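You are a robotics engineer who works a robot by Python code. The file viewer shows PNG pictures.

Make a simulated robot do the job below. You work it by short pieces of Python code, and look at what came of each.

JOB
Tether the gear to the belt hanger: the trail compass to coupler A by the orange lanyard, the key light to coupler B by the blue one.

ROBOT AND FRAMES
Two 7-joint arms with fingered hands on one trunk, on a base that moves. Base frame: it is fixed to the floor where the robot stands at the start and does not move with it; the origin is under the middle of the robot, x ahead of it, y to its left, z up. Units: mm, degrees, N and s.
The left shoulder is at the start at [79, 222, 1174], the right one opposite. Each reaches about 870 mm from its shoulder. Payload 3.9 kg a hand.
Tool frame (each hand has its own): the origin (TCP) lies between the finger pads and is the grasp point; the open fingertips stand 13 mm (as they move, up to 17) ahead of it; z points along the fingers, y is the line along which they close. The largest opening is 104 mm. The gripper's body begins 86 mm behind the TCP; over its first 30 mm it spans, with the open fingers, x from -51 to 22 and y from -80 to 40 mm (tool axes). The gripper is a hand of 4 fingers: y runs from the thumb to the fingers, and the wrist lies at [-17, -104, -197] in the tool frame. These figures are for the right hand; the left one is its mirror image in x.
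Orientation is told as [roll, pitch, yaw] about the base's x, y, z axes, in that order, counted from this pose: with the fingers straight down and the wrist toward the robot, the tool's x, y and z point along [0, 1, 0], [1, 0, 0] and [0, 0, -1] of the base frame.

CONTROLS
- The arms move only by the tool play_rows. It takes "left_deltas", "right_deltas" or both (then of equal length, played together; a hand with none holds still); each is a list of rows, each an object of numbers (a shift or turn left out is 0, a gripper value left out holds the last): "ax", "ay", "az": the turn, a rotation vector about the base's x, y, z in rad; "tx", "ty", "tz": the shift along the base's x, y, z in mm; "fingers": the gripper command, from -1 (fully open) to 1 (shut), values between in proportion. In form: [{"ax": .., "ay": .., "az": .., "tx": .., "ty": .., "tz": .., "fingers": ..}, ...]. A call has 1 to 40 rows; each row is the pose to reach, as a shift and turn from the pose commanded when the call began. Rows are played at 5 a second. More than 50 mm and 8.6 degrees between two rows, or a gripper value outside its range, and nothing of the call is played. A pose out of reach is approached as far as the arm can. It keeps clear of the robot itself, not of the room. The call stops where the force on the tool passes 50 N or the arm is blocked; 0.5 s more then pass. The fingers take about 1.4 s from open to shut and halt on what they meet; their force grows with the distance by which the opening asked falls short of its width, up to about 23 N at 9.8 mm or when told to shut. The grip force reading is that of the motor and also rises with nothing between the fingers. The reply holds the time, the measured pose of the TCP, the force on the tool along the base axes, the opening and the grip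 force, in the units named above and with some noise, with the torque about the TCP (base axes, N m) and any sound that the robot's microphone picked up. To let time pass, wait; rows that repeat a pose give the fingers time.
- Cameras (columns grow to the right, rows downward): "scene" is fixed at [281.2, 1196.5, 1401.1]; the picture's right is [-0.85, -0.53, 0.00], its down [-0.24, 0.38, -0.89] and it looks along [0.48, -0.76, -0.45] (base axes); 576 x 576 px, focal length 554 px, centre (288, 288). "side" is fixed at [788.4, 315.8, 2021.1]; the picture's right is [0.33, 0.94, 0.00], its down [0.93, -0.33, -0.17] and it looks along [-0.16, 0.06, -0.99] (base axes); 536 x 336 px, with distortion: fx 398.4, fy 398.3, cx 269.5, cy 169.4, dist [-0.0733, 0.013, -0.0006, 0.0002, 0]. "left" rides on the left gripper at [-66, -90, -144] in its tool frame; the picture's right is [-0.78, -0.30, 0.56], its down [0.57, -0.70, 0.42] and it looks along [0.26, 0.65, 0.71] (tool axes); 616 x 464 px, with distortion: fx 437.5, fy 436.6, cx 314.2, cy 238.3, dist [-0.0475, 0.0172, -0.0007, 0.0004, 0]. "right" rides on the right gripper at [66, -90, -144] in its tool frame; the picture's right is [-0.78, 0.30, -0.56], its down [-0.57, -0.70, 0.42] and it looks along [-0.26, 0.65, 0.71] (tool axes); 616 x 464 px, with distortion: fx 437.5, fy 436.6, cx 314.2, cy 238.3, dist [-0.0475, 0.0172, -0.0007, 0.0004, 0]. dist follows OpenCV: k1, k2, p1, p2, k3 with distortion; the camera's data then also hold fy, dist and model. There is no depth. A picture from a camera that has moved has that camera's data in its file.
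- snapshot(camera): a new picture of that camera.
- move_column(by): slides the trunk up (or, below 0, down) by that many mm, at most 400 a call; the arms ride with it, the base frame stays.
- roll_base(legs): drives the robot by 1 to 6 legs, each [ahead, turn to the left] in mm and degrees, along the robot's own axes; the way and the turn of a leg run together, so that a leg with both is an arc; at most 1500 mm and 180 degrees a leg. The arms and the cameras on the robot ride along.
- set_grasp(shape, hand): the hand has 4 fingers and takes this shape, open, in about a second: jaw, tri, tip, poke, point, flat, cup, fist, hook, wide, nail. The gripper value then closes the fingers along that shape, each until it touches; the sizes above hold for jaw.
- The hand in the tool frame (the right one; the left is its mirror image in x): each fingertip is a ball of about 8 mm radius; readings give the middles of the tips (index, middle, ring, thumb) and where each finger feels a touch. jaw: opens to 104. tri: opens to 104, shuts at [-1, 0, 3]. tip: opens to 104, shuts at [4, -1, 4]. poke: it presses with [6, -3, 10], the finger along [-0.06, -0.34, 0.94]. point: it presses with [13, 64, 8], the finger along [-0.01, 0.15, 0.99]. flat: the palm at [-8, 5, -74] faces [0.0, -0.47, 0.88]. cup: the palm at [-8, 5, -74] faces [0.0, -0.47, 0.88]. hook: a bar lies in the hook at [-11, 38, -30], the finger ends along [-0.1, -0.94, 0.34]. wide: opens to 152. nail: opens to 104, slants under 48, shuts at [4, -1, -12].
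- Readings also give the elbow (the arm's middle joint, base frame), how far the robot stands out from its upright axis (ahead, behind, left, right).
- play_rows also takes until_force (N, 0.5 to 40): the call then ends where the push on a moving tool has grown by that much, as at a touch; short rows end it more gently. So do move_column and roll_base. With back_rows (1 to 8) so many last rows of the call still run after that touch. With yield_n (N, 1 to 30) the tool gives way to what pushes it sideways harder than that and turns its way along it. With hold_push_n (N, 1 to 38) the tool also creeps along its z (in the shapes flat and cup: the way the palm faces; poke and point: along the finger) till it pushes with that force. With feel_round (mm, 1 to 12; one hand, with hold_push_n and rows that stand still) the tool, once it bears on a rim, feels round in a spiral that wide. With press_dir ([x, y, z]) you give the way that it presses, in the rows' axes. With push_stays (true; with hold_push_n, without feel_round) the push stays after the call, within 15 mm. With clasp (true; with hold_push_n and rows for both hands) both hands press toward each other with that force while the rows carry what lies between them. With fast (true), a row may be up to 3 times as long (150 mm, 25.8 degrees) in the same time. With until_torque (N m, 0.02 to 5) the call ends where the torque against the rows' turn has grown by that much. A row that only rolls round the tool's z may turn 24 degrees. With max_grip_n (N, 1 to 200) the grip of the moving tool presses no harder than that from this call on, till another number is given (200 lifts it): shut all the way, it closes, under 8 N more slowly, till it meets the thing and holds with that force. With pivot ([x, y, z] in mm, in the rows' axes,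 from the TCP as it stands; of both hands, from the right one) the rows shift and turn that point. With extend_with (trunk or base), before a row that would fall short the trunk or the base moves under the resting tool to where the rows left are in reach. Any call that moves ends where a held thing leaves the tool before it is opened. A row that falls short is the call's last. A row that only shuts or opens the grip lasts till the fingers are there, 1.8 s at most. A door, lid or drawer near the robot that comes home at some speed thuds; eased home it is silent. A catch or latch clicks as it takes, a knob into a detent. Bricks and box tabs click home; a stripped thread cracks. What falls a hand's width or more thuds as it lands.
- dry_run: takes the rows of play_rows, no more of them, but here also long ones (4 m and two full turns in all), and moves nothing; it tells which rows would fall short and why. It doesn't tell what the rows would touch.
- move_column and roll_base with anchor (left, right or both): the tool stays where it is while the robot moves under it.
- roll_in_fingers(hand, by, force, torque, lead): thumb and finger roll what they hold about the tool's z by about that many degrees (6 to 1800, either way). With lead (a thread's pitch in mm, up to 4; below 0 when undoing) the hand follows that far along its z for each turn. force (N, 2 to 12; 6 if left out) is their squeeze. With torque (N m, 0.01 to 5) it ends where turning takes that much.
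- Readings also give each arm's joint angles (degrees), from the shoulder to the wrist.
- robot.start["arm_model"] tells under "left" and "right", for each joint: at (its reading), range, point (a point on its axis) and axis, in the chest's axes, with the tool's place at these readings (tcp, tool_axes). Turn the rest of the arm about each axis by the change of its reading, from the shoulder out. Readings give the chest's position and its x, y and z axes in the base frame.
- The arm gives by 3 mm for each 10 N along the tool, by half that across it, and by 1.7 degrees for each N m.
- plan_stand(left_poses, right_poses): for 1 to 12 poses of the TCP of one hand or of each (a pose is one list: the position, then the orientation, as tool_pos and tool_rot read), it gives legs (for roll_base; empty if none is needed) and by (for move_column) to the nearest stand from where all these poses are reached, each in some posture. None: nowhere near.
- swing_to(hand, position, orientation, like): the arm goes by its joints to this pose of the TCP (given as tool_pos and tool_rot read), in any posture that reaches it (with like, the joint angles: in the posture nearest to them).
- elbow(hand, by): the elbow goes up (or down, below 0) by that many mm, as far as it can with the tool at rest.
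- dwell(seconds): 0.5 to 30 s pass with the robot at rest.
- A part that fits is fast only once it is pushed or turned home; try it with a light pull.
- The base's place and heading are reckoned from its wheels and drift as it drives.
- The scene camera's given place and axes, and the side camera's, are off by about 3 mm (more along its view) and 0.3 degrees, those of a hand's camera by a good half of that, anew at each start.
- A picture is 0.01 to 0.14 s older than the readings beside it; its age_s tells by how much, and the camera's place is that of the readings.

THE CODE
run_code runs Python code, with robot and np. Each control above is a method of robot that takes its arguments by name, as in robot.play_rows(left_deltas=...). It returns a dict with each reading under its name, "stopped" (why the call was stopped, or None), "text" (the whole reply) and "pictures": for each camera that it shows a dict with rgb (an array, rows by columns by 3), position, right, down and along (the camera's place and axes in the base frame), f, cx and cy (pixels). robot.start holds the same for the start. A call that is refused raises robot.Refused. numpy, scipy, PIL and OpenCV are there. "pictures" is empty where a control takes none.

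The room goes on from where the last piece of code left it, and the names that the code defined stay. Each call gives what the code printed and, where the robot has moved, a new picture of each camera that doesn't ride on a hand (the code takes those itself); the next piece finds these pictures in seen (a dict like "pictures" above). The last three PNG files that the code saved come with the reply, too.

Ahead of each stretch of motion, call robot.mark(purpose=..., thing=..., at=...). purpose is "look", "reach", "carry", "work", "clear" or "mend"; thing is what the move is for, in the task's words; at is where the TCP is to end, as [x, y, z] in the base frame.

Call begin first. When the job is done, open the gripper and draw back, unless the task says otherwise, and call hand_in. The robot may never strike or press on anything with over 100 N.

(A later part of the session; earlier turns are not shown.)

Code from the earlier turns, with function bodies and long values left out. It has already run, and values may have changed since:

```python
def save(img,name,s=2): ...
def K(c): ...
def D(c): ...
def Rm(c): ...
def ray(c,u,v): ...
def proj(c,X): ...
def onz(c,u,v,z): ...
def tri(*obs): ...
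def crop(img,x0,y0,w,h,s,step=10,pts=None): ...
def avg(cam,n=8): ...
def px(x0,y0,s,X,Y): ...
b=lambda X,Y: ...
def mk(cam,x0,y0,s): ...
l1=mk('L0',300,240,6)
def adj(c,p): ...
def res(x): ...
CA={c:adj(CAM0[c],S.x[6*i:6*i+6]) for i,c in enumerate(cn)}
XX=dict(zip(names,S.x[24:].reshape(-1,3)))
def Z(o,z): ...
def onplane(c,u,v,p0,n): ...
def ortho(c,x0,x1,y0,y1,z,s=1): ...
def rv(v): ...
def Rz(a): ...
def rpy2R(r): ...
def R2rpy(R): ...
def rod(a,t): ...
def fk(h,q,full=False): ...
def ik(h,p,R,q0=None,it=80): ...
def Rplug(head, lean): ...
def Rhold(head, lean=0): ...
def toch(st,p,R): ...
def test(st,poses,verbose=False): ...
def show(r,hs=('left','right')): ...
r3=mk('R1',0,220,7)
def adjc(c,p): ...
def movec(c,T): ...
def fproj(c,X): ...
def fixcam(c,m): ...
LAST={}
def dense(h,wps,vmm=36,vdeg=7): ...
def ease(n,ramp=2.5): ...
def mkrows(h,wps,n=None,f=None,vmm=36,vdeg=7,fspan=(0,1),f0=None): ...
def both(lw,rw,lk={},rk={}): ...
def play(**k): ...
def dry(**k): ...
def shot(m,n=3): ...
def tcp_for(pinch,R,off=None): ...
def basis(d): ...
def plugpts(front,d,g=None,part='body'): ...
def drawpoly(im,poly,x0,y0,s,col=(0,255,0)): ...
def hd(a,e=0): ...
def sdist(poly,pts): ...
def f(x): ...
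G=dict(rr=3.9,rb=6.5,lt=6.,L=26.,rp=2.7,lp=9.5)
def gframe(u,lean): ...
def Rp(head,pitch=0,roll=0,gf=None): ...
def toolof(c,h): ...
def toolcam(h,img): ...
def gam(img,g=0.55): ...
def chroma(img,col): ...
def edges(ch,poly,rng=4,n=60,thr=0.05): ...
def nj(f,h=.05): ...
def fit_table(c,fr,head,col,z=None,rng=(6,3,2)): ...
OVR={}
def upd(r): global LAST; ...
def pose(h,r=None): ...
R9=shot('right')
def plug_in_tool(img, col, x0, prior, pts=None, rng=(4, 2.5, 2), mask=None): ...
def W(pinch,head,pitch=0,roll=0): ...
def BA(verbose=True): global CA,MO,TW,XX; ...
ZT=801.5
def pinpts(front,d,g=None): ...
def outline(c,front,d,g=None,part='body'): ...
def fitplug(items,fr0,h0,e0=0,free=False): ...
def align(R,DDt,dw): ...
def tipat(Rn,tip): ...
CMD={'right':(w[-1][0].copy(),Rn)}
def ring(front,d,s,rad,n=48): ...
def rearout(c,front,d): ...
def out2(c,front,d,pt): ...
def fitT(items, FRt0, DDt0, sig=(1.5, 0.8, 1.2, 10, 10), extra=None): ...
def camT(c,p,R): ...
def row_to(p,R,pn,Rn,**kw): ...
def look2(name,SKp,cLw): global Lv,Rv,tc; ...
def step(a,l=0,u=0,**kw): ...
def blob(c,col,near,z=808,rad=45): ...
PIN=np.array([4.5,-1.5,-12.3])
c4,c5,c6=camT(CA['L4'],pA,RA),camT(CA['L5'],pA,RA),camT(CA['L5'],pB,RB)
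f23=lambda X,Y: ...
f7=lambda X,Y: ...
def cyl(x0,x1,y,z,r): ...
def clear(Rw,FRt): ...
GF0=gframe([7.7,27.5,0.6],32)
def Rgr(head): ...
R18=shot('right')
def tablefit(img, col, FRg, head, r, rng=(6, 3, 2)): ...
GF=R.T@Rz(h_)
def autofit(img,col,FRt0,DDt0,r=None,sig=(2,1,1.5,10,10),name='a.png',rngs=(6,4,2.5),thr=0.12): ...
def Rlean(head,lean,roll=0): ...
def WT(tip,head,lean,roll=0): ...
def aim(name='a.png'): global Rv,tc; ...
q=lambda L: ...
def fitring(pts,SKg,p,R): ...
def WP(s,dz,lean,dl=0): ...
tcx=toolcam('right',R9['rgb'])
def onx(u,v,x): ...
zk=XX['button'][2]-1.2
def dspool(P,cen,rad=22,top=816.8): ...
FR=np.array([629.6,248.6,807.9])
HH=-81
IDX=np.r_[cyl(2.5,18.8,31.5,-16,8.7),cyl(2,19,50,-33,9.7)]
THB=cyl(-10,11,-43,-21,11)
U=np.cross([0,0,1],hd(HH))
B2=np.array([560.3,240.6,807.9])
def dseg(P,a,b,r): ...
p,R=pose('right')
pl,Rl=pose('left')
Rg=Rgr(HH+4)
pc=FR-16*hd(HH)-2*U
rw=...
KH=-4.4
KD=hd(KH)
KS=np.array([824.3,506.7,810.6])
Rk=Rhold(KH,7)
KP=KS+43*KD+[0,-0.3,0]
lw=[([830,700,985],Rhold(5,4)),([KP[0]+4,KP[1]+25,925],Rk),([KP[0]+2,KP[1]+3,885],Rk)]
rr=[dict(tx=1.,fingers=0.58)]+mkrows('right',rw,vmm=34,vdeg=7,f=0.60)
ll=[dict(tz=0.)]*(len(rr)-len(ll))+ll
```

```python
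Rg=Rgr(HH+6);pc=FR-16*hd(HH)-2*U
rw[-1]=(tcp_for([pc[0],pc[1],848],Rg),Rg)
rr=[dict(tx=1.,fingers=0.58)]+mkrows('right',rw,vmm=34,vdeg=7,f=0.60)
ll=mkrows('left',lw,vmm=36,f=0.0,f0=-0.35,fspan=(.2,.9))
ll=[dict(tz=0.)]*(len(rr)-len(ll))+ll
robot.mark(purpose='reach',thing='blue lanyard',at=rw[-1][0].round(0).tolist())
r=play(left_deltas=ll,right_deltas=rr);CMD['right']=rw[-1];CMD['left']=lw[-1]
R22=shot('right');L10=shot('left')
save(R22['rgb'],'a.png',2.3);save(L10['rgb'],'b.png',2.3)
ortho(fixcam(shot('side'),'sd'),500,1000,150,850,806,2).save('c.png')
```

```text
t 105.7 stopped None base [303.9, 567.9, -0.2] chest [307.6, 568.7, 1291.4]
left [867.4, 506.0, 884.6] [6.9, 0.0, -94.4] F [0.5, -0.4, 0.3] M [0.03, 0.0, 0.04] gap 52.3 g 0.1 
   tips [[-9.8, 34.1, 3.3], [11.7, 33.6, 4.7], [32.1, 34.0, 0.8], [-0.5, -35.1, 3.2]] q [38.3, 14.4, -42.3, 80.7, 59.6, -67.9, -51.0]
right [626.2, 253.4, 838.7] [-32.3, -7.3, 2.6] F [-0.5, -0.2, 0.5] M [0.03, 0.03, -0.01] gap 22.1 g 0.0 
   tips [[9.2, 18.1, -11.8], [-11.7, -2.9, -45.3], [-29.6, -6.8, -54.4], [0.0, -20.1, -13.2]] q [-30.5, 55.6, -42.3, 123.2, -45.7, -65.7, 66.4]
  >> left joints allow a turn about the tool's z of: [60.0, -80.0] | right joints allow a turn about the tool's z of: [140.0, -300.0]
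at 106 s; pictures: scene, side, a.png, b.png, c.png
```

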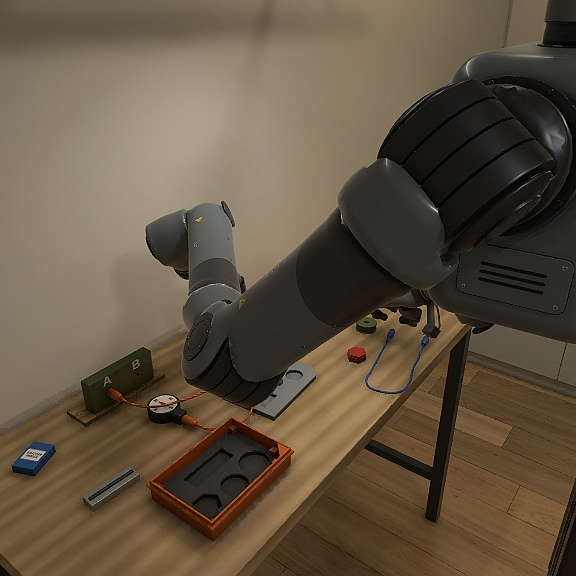

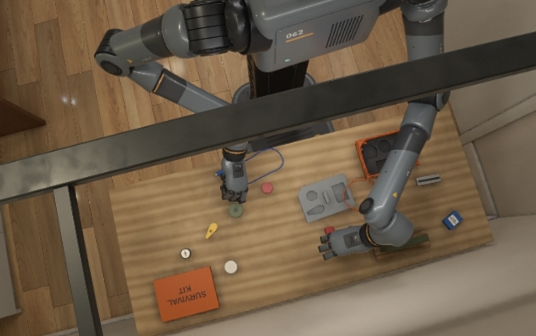

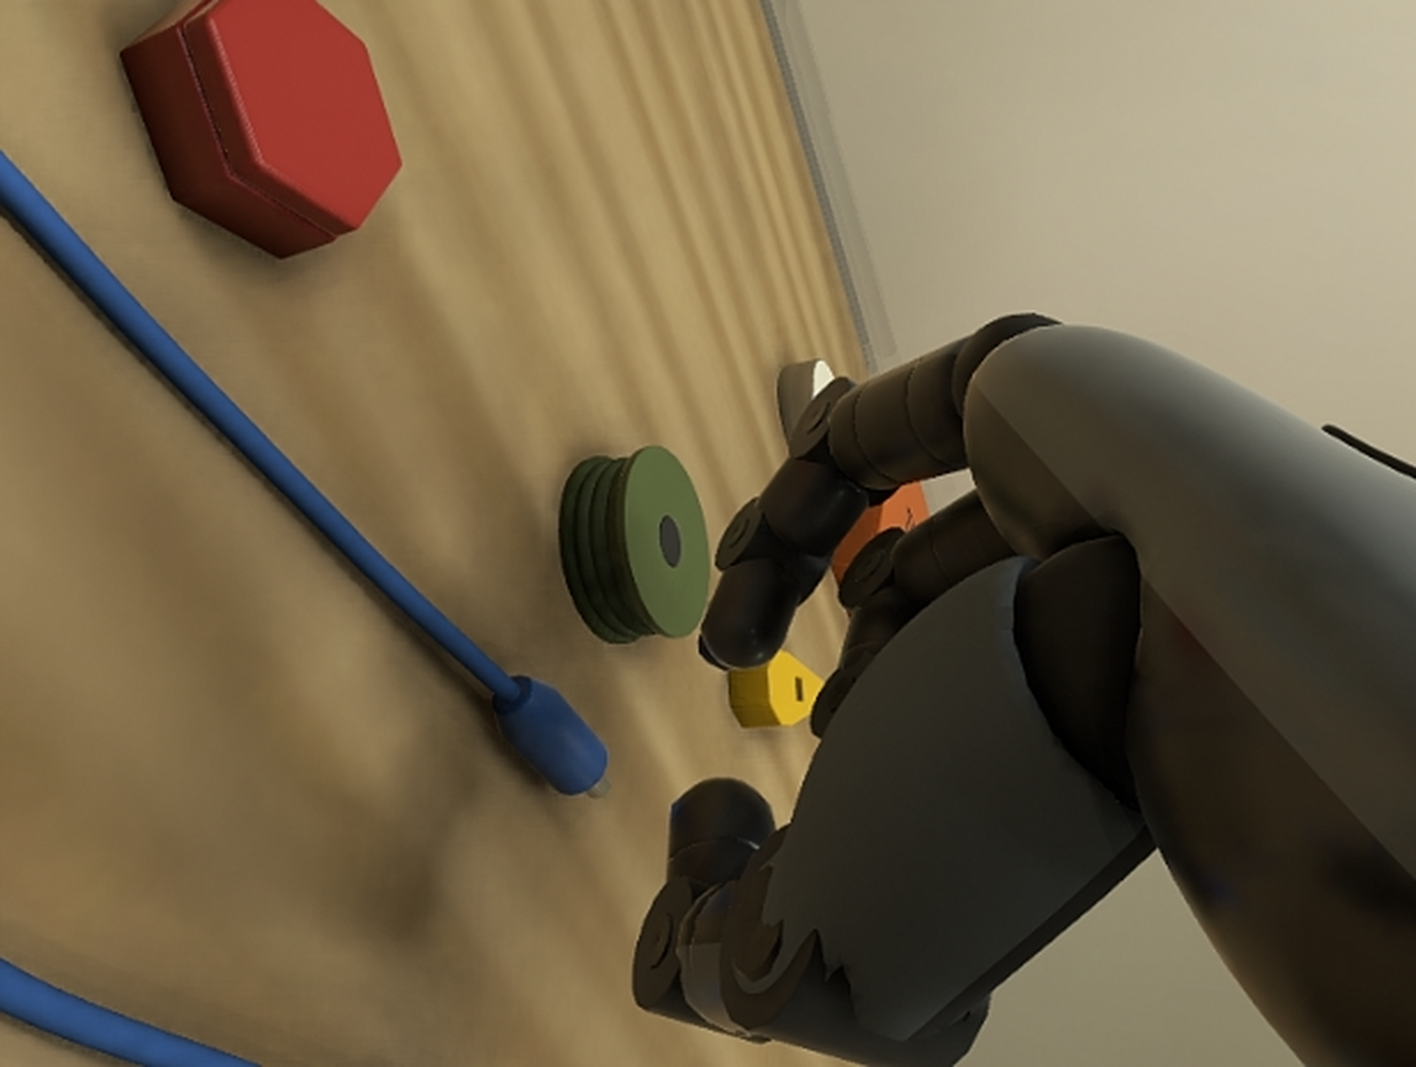

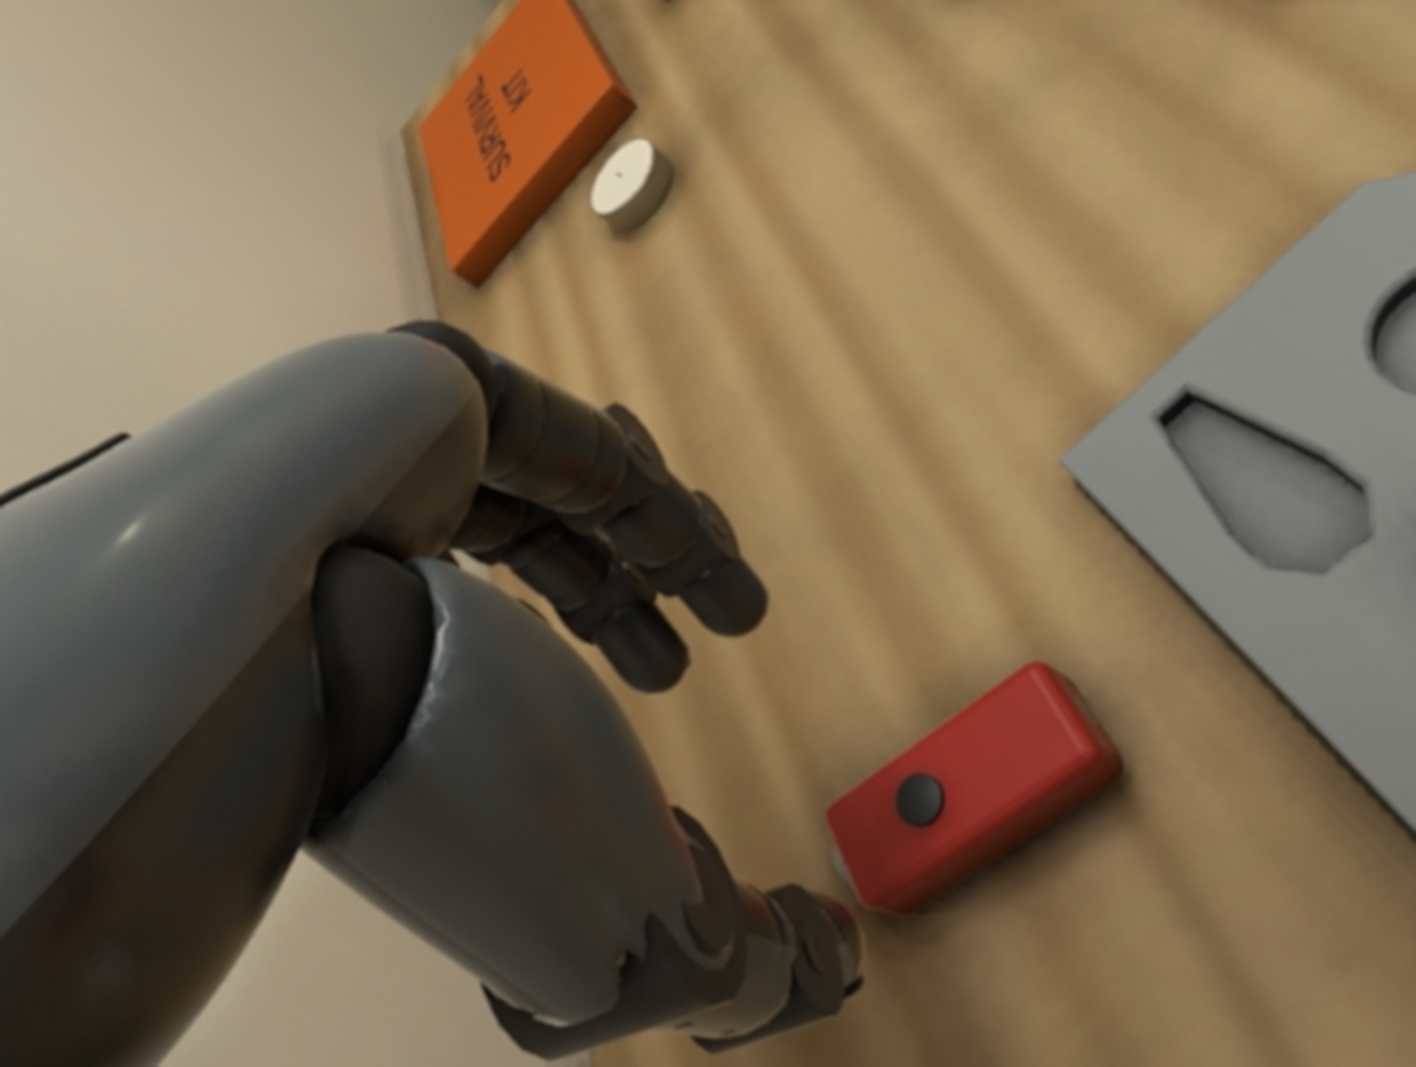

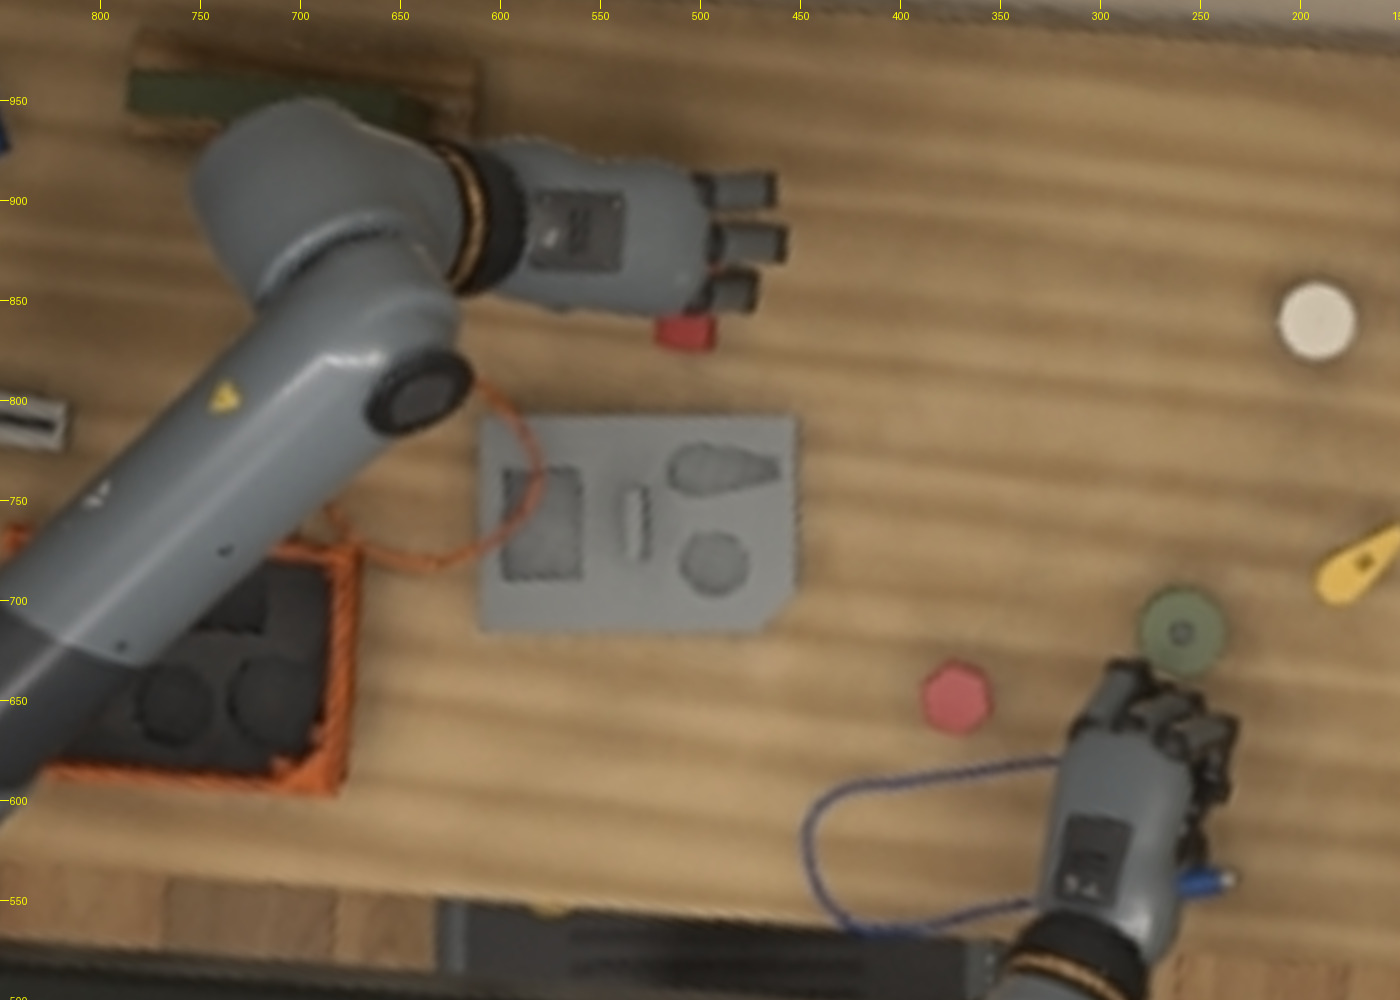

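```python
import inspect
print(G, HH, FR, PIN)
OVR['right']=toolof(R22,'right'); print(OVR['right'][0], R2rpy(OVR['right'][1]), CMD['right'][0])
c=fixcam(R22,'right')
fr,h_,E,e=fit_table(c,FR,HH,'b',rng=(10,6,3,2)); print(fr,h_,e,len(E))
im=crop(gam(R22['rgb']),195,260,110,120,8,pts=E);drawpoly(im,outline(c,fr,hd(h_)),195,260,8,(0,255,255)).save('a.png')
save(np.hstack([L10['rgb'],R22['rgb']]),'b.png',1.5)
```

```text
{'rr': 3.9, 'rb': 6.5, 'lt': 6.0, 'L': 26.0, 'rp': np.float64(2.671276261579091), 'lp': np.float64(9.785110137784663)} -81 [629.6 248.6 807.9] [  4.5  -1.5 -12.3]
[627.4 254.8 838.1] [-32.6  -7.4   2.6] [628.1 253.8 840.3]
[629.3 251.8 807.9] -79.3710994449608 0.5091940869539062 53
at 106 s; pictures: a.png, b.png
```

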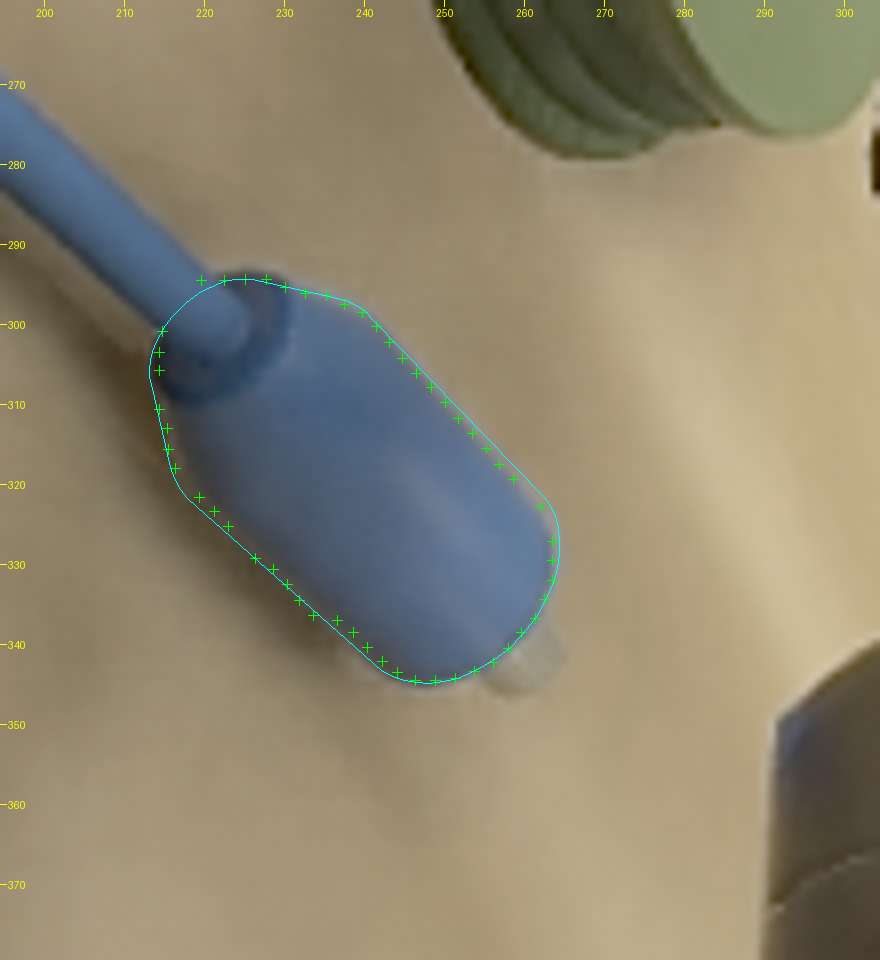

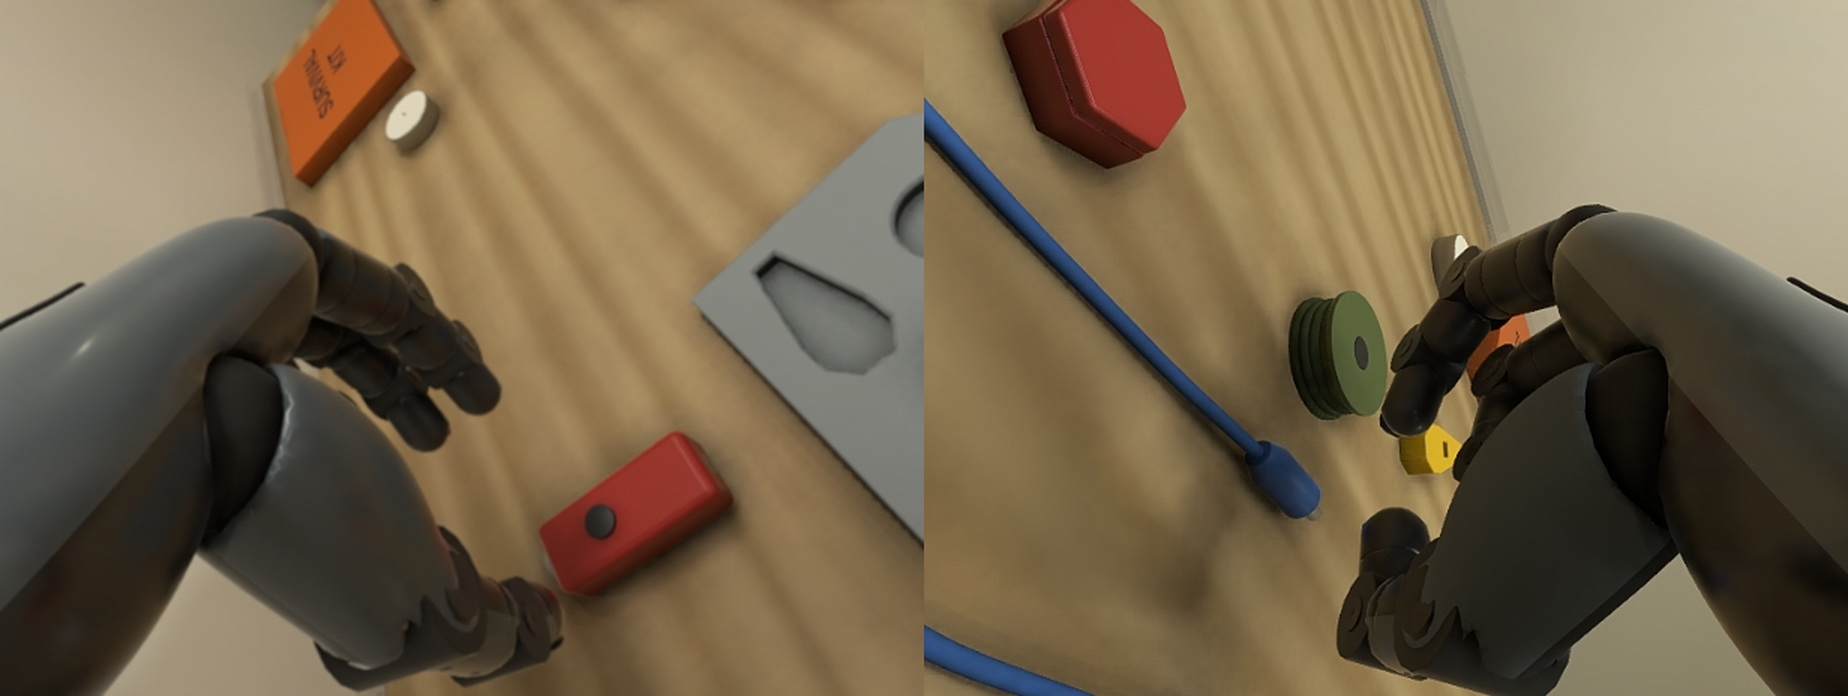

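```python
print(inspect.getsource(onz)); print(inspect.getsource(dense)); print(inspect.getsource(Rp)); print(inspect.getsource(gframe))
sp=onz(c,[(1361-924)/1.5,355/1.5],816.8);print('spool',sp)
print(type(IDX),np.array(IDX).shape if not isinstance(IDX,dict) else IDX.keys())
print(np.round(np.array(IDX)[:8],1) if not isinstance(IDX,dict) else '')
print(LAST['right_fingertips'], GF0, GF)
im=crop(gam(R22['rgb']),230,180,110,120,8)
cir=lambda cen,r,z:np.array([[cen[0]+r*np.cos(a),cen[1]+r*np.sin(a),z] for a in np.linspace(0,2*np.pi,40)])
drawpoly(im,fproj(c,cir(sp,22,816.8)),230,180,8,(0,255,255));drawpoly(im,fproj(c,cir(sp,22,801.5)),230,180,8,(255,255,0)).save('a.png')
```

```text
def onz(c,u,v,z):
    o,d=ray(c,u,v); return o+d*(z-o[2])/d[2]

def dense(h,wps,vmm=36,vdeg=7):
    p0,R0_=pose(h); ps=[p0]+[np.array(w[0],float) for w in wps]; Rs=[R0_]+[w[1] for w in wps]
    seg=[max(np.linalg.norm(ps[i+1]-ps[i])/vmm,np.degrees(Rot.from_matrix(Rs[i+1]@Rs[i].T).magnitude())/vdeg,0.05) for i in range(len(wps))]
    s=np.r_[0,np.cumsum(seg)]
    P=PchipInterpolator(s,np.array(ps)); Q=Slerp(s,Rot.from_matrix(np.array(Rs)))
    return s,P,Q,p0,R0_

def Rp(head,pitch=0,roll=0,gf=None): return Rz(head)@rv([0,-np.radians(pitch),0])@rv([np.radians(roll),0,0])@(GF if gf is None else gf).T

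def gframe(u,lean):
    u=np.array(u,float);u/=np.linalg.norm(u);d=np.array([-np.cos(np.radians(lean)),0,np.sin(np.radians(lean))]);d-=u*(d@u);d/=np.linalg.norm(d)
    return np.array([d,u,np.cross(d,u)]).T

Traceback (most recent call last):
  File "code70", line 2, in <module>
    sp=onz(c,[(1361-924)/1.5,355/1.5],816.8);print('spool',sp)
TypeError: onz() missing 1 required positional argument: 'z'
at 106 s; pictures: none, as the robot has not moved
```

```python
sp=onz(c,(1361-924)/1.5,355/1.5,816.8);print('spool',sp)
print(type(IDX),np.array(IDX).shape if not isinstance(IDX,dict) else IDX.keys())
try: print(np.round(np.array(IDX)[:8],1))
except Exception as e: print(e)
print(LAST['right_fingertips'], GF0, GF)
im=crop(gam(R22['rgb']),230,180,110,120,8)
cir=lambda cen,r,z:np.array([[cen[0]+r*np.cos(a),cen[1]+r*np.sin(a),z] for a in np.linspace(0,2*np.pi,40)])
drawpoly(im,fproj(c,cir(sp,22,816.8)),230,180,8,(0,255,255));drawpoly(im,fproj(c,cir(sp,22,801.5)),230,180,8,(255,255,0)).save('a.png')
```

```text
spool [683.1 260.1 816.8]
<class 'numpy.ndarray'> (240, 3)
[[  2.5  40.2 -16. ]
 [  2.5  39.9 -13.7]
 [  2.5  39.  -11.7]
 [  2.5  37.7  -9.8]
 [  2.5  35.8  -8.5]
 [  2.5  33.8  -7.6]
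 [  2.5  31.5  -7.3]
 [  2.5  29.2  -7.6]]
[[9.2, 18.1, -11.8], [-11.7, -2.9, -45.3], [-29.6, -6.8, -54.4], [0.0, -20.1, -13.2]] [[-0.8  0.3 -0.5]
 [ 0.2  1.   0.2]
 [ 0.5  0.  -0.8]] [[-0.8  0.3 -0.5]
 [ 0.2  1.   0.1]
 [ 0.6 -0.  -0.8]]
at 106 s; pictures: a.png
```

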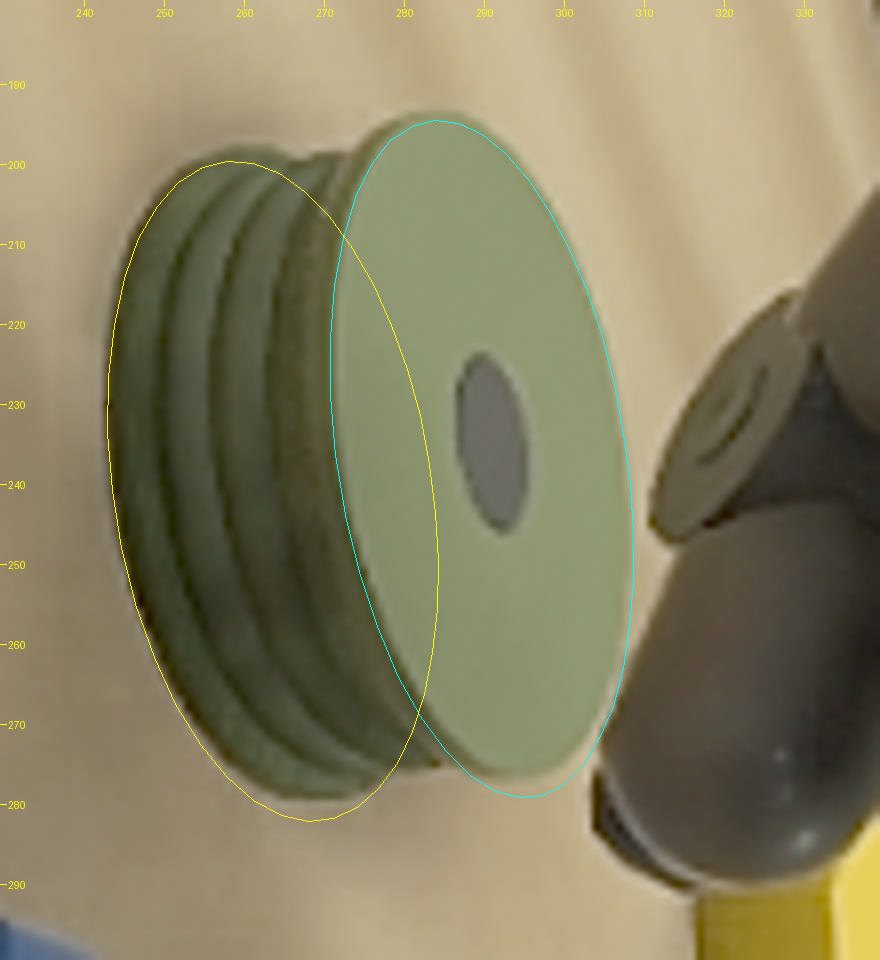

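```python
FR=fr.copy();HH=h_;U=np.cross([0,0,1],hd(HH));spc=np.array([683.7,260,0])
tips=np.array(LAST['right_fingertips'])
for dy in (0,4,6,9):
  R=Rgr(HH+dy);out=[]
  for lat,z in[(0,810.8),(-2,819),(-3,815.5),(-5,814),(-7,812.5),(-7,810.8),(-5,810.8)]:
    pin=np.r_[(FR-16*hd(HH)+lat*U)[:2],z];p=tcp_for(pin,R)
    ti=[p+R@t-FR for t in tips[[0,3]]]
    # gap between tip balls and the plug axis
    g=[round(float(np.hypot(t@U,t[2])-6.5-8),1) for t in ti]
    out.append((lat,z,round(dspool(p+IDX@R.T,spc),1),g))
  print(dy,out)
print([np.round([t@hd(HH),t@U,t[2]+807.9-801.5],1) for t in ti])
print(np.round(IDX.min(0),1),np.round(IDX.max(0),1))
```

```text
0 [(0, 810.8, -2.7, [5.8, 5.0]), (-2, 819, 1.3, [6.5, 9.7]), (-3, 815.5, 0.1, [4.1, 9.2]), (-5, 814, 1.1, [1.7, 10.6]), (-7, 812.5, 2.5, [-0.7, 12.2]), (-7, 810.8, 2.3, [-1.1, 11.9]), (-5, 810.8, 0.5, [0.8, 9.9])]
4 [(0, 810.8, -2.1, [5.8, 5.0]), (-2, 819, 2.4, [6.5, 9.8]), (-3, 815.5, 1.0, [4.1, 9.2]), (-5, 814, 2.0, [1.7, 10.6]), (-7, 812.5, 3.0, [-0.7, 12.2]), (-7, 810.8, 2.7, [-1.1, 11.9]), (-5, 810.8, 0.9, [0.8, 9.9])]
6 [(0, 810.8, -2.1, [5.8, 5.0]), (-2, 819, 3.1, [6.5, 9.7]), (-3, 815.5, 1.6, [4.0, 9.2]), (-5, 814, 2.4, [1.6, 10.6]), (-7, 812.5, 3.4, [-0.8, 12.2]), (-7, 810.8, 3.1, [-1.2, 11.9]), (-5, 810.8, 1.3, [0.8, 9.9])]
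9 [(0, 810.8, -1.4, [5.7, 4.9]), (-2, 819, 3.8, [6.4, 9.7]), (-3, 815.5, 2.5, [3.9, 9.1]), (-5, 814, 3.0, [1.5, 10.5]), (-7, 812.5, 4.1, [-0.9, 12.1]), (-7, 810.8, 3.9, [-1.3, 11.8]), (-5, 810.8, 2.2, [0.7, 9.8])]
[array([-18.5,  15. ,   8.8]), array([-13.8, -24. ,  10.1])]
[  2.   22.8 -42.7] [19.  59.7 -7.3]
at 106 s; pictures: none, as the robot has not moved
```

```python
cl=fixcam(L10,'left')
print(pose('left')[0],toolof(L10,'left')[0],CMD['left'][0],LAST['left_fingertips'])
def box(KS,KH,L=65,W=27,z0=801.5,z1=819.5):
    d=hd(KH);u=np.cross([0,0,1],d);o=np.r_[KS[:2],0]
    return [np.array([o+a*d+b*u+[0,0,z] for a,b in[(0,-W/2),(0,W/2),(L,W/2),(L,-W/2),(0,-W/2)]]) for z in(z0,z1)]
im=crop(gam(L10['rgb'],.7),345,275,160,135,7,pts=fproj(cl,[[864.6,503.8,821]]))
for b,co in zip(box(KS,KH),[(255,255,0),(0,255,255)]): drawpoly(im,fproj(cl,b),345,275,7,co)
im.save('a.png')
print(onz(cl,1061/2.3,461/2.3,809),XX.get('trayBR'),KS,KH)
```

```text
[867.4 506.  884.6] [867.1 505.  885.2] [np.float64(869.1732683457575), np.float64(506.1010817905468), 885] [[-9.8, 34.1, 3.3], [11.7, 33.6, 4.7], [32.1, 34.0, 0.8], [-0.5, -35.1, 3.2]]
[791.7 451.7 809. ] [792.9 450.4 809.6] [824.3 506.7 810.6] -4.4
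at 106 s; pictures: a.png
```

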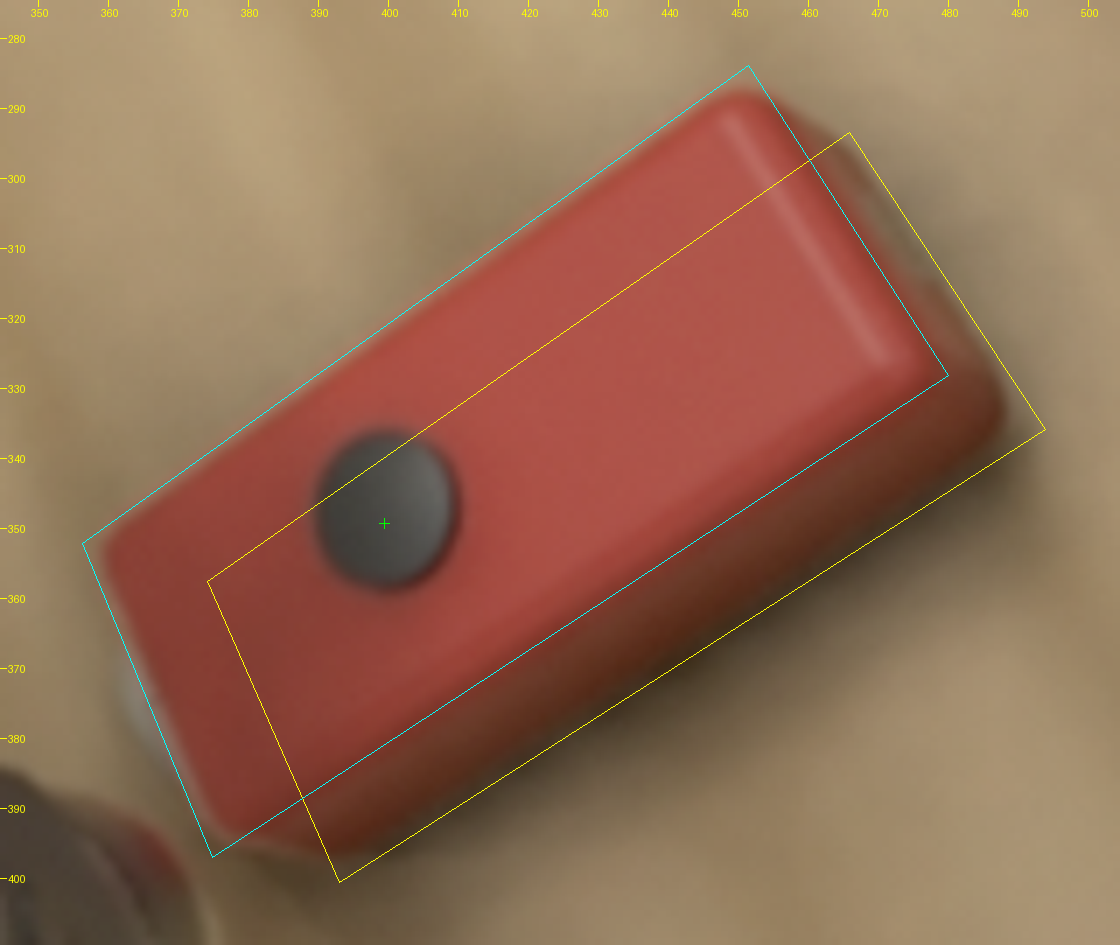

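```python
KD=hd(KH);KP=np.r_[(KS+43*KD)[:2],818.6]
print([np.round(KP+Rk@np.array(t)-[0,0,801.5],1) for t in LAST['left_fingertips']])
Rg=Rgr(HH+7)
W=lambda lat,z:(tcp_for(np.r_[(FR-16*hd(HH)+lat*U)[:2],z],Rg),Rg)
pa,Ra=pose('right',LAST);pb,Rb=toolof(R22,'right');OVR['right']=((pa+pb)/2,Rb)
pa,Ra=pose('left',LAST);pb,Rb=toolof(L10,'left');OVR['left']=((pa+pb)/2,Ra)
kw=both([(KP+[0,0,22],Rk),(KP,Rk)],[W(-2,832),W(-2.3,819),W(-3.2,816)],lk=dict(vmm=14),rk=dict(vmm=7))
print(len(kw['left_deltas']))
robot.mark(purpose='reach',thing='blue lanyard plug and key light',at=[float(v) for v in W(-7,810.8)[0]])
r=play(**kw);CMD['right']=W(-3.2,816);CMD['left']=(KP,Rk)
R23=shot('right');L11=shot('left')
save(np.hstack([L11['rgb'],R23['rgb']]),'b.png',1.5)
print(CMD['right'][0],toolof(R23,'right')[0])
```

```text
[array([855.3, 470.1,  12.6]), array([876.7, 469. ,  13.9]), array([896.4, 467. ,  20.2]), array([869.8, 538.4,  13.9])]
7
t 107.5 stopped None base [303.9, 567.9, -0.2] chest [307.9, 570.4, 1290.7]
left [867.4, 503.2, 819.4] [6.8, 0.0, -94.4] F [-0.3, -0.9, -0.2] M [0.01, -0.02, 0.01] gap 52.4 g 0.1 
   tips [[-9.8, 34.1, 3.3], [11.7, 33.6, 4.7], [32.1, 34.0, 0.8], [-0.5, -35.1, 3.2]] q [38.6, 12.0, -46.7, 69.8, 62.1, -59.5, -57.2]
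right [625.6, 256.7, 807.9] [-32.6, -6.8, 5.2] F [-0.5, 0.5, 0.3] M [-0.02, 0.0, -0.02] gap 22.1 g 0.1 
   tips [[9.2, 18.1, -11.8], [-11.7, -2.9, -45.3], [-29.6, -6.8, -54.4], [0.0, -20.1, -13.2]] q [-28.4, 54.6, -44.8, 117.4, -48.1, -62.3, 68.8]
  >> left joints allow a turn about the tool's z of: [40.0, -70.0] | right joints allow a turn about the tool's z of: [140.0, -300.0]
[626.6 256.8 808.3] [626.3 256.6 808.4]
at 107 s; pictures: scene, side, b.png
```

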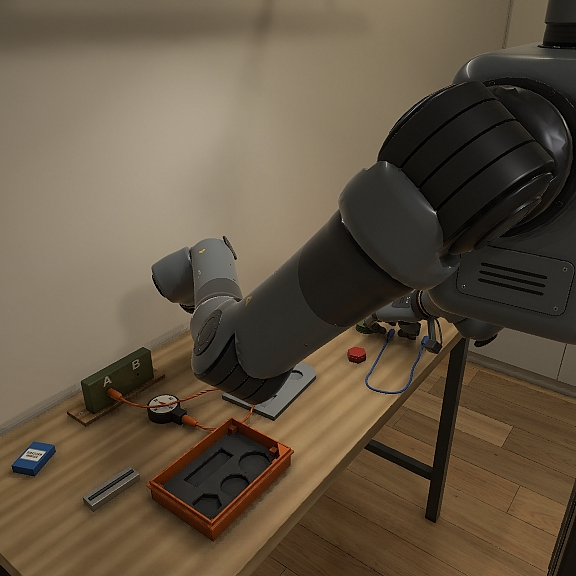

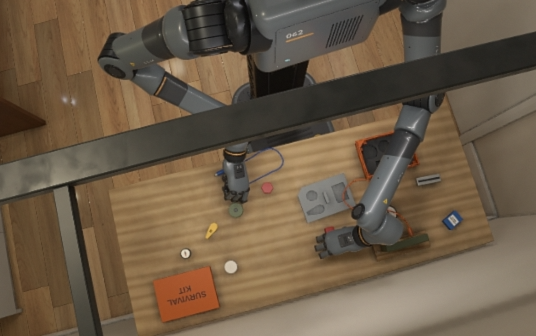

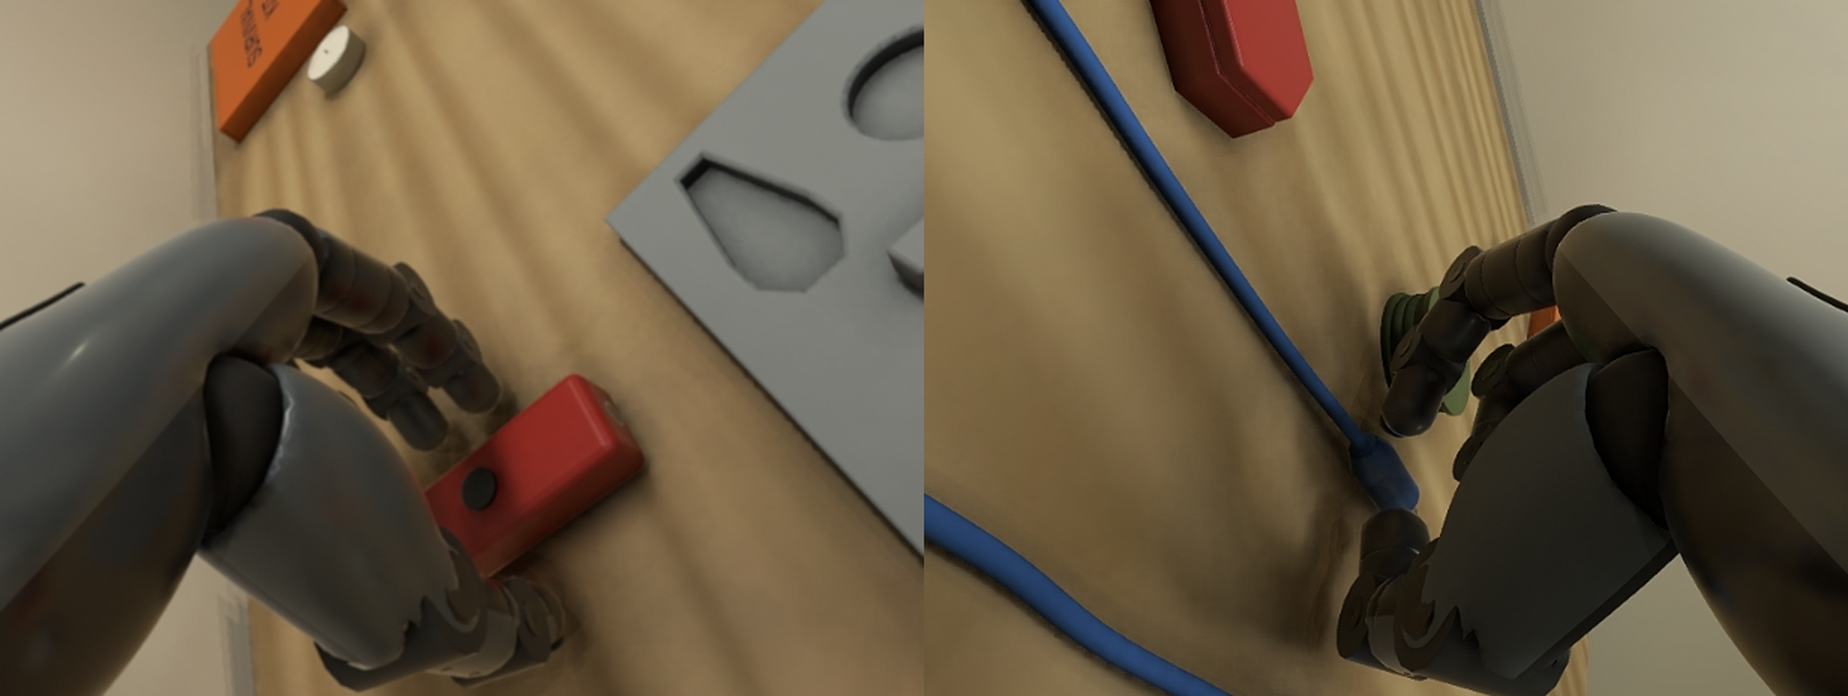

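```python
OVR['right']=toolof(R23,'right')
c=fixcam(R23,'right')
fr,h_,E,e=fit_table(c,FR,HH,'b',rng=(5,3,2)); print(fr,h_,e,len(E),FR,HH)
p,R=OVR['right']
print([np.round([(p+R@t-fr)@hd(h_),(p+R@t-fr)@U,(p+R@t)[2]-801.5],1) for t in tips[[0,3]]])
im=crop(gam(R23['rgb'],.55),255,250,120,140,7,pts=E);drawpoly(im,outline(c,fr,hd(h_)),255,250,7,(0,255,255));drawpoly(im,outline(c,FR,hd(HH)),255,250,7,(255,255,0)).save('a.png')
```

```text
[628.5 251.  807.9] -81.44197935728305 0.4896119001301648 46 [629.3 251.8 807.9] -79.3710994449608
[array([-18.9,  17.6,  13.9]), array([-14.3, -21.6,  15.5])]
at 107 s; pictures: a.png
```

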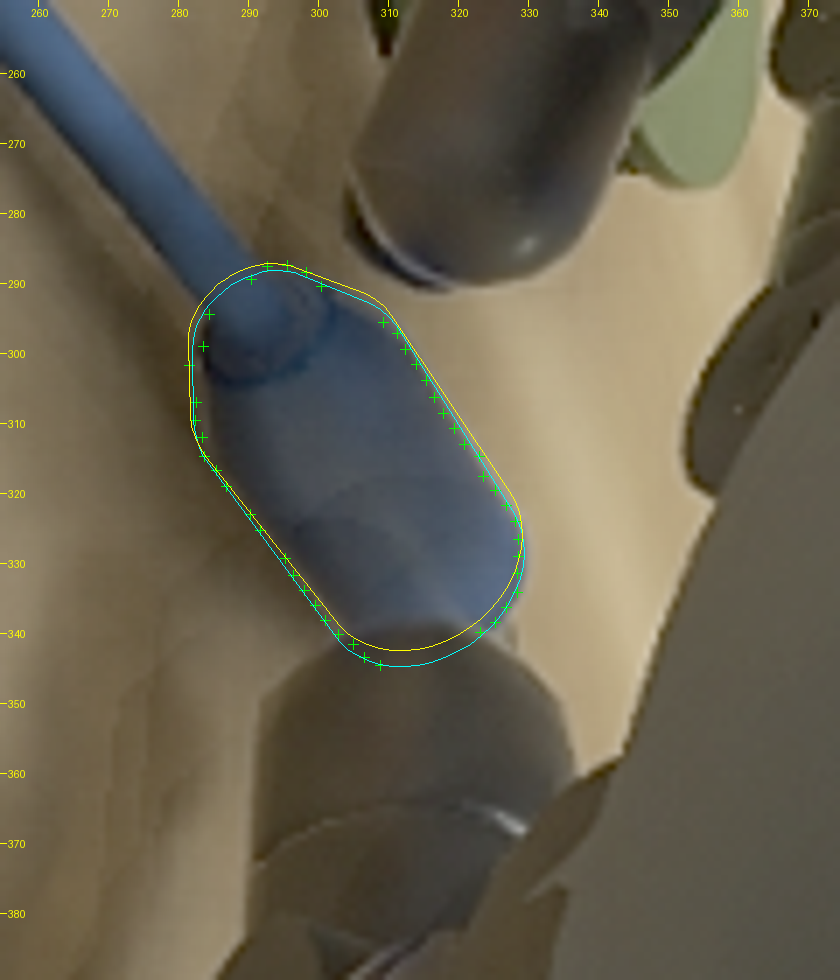

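```python
FR=(FR+fr)/2;HH=-80.6;U=np.cross([0,0,1],hd(HH))
W=lambda lat,z:(tcp_for(np.r_[(FR-15.3*hd(HH)+lat*U)[:2],z],Rg),Rg)
pa=pose('right',LAST)[0];p=(pa+2*OVR['right'][0])/3;R=Rg
print('pinch now',p+Rg@PIN)
rows=[row_to(p,R,*W(l,z)) for l,z in[(-4.6,814.3),(-6,812.9),(-6.3,811.5),(-6.3,810.1),(-6.3,808.7)]]
print([[round(v,1) for v in list(q.values())[:3]] for q in rows])
robot.mark(purpose='reach',thing='blue lanyard plug',at=[float(v) for v in W(-6.3,810.8)[0]])
r=play(right_deltas=rows,until_force=2.5)
R24=shot('right');print('pinch',pose('right')[0]+Rg@PIN,toolof(R24,'right')[0]+Rg@PIN)
fr,h_=tablefit(R24['rgb'],'b',FR,HH,r)
save(R24['rgb'],'b.png',1.8)
```

```text
pinch now [622.7 266.8 815.9]
[[-0.8, -1.0, -1.6], [-2.2, -1.3, -3.0], [-2.5, -1.3, -4.4], [-2.5, -1.3, -5.8], [-2.5, -1.3, -7.2]]
t 109.0 stopped None base [303.9, 567.9, -0.2] chest [307.8, 570.8, 1290.7]
right [623.9, 255.0, 801.2] [-32.6, -6.8, 5.2] F [-0.5, -0.2, 1.6] M [0.0, 0.0, 0.01] gap 22.3 g 0.0 
   tips [[9.2, 18.1, -11.8], [-11.7, -2.9, -45.3], [-29.6, -6.8, -54.4], [-0.8, -19.0, -12.7]] q [-28.5, 54.3, -45.0, 116.1, -49.0, -61.6, 69.9]
  >> right_touch: [[11.2, 12.5, -5.7], -, -, [5.0, -15.6, -3.8]] | right joints allow a turn about the tool's z of: [140.0, -300.0]
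pinch [620.5 265.1 808.9] [619.2 265.9 809. ]
table 799.2 [628.9 248.  805.6] -83.2 0.38 tips rel plug front (along,left,up) [array([-21.1,  13.6,   2.6]), array([-14.3, -24.1,   4.4])]
at 109 s; pictures: scene, side, a.png, b.png
```

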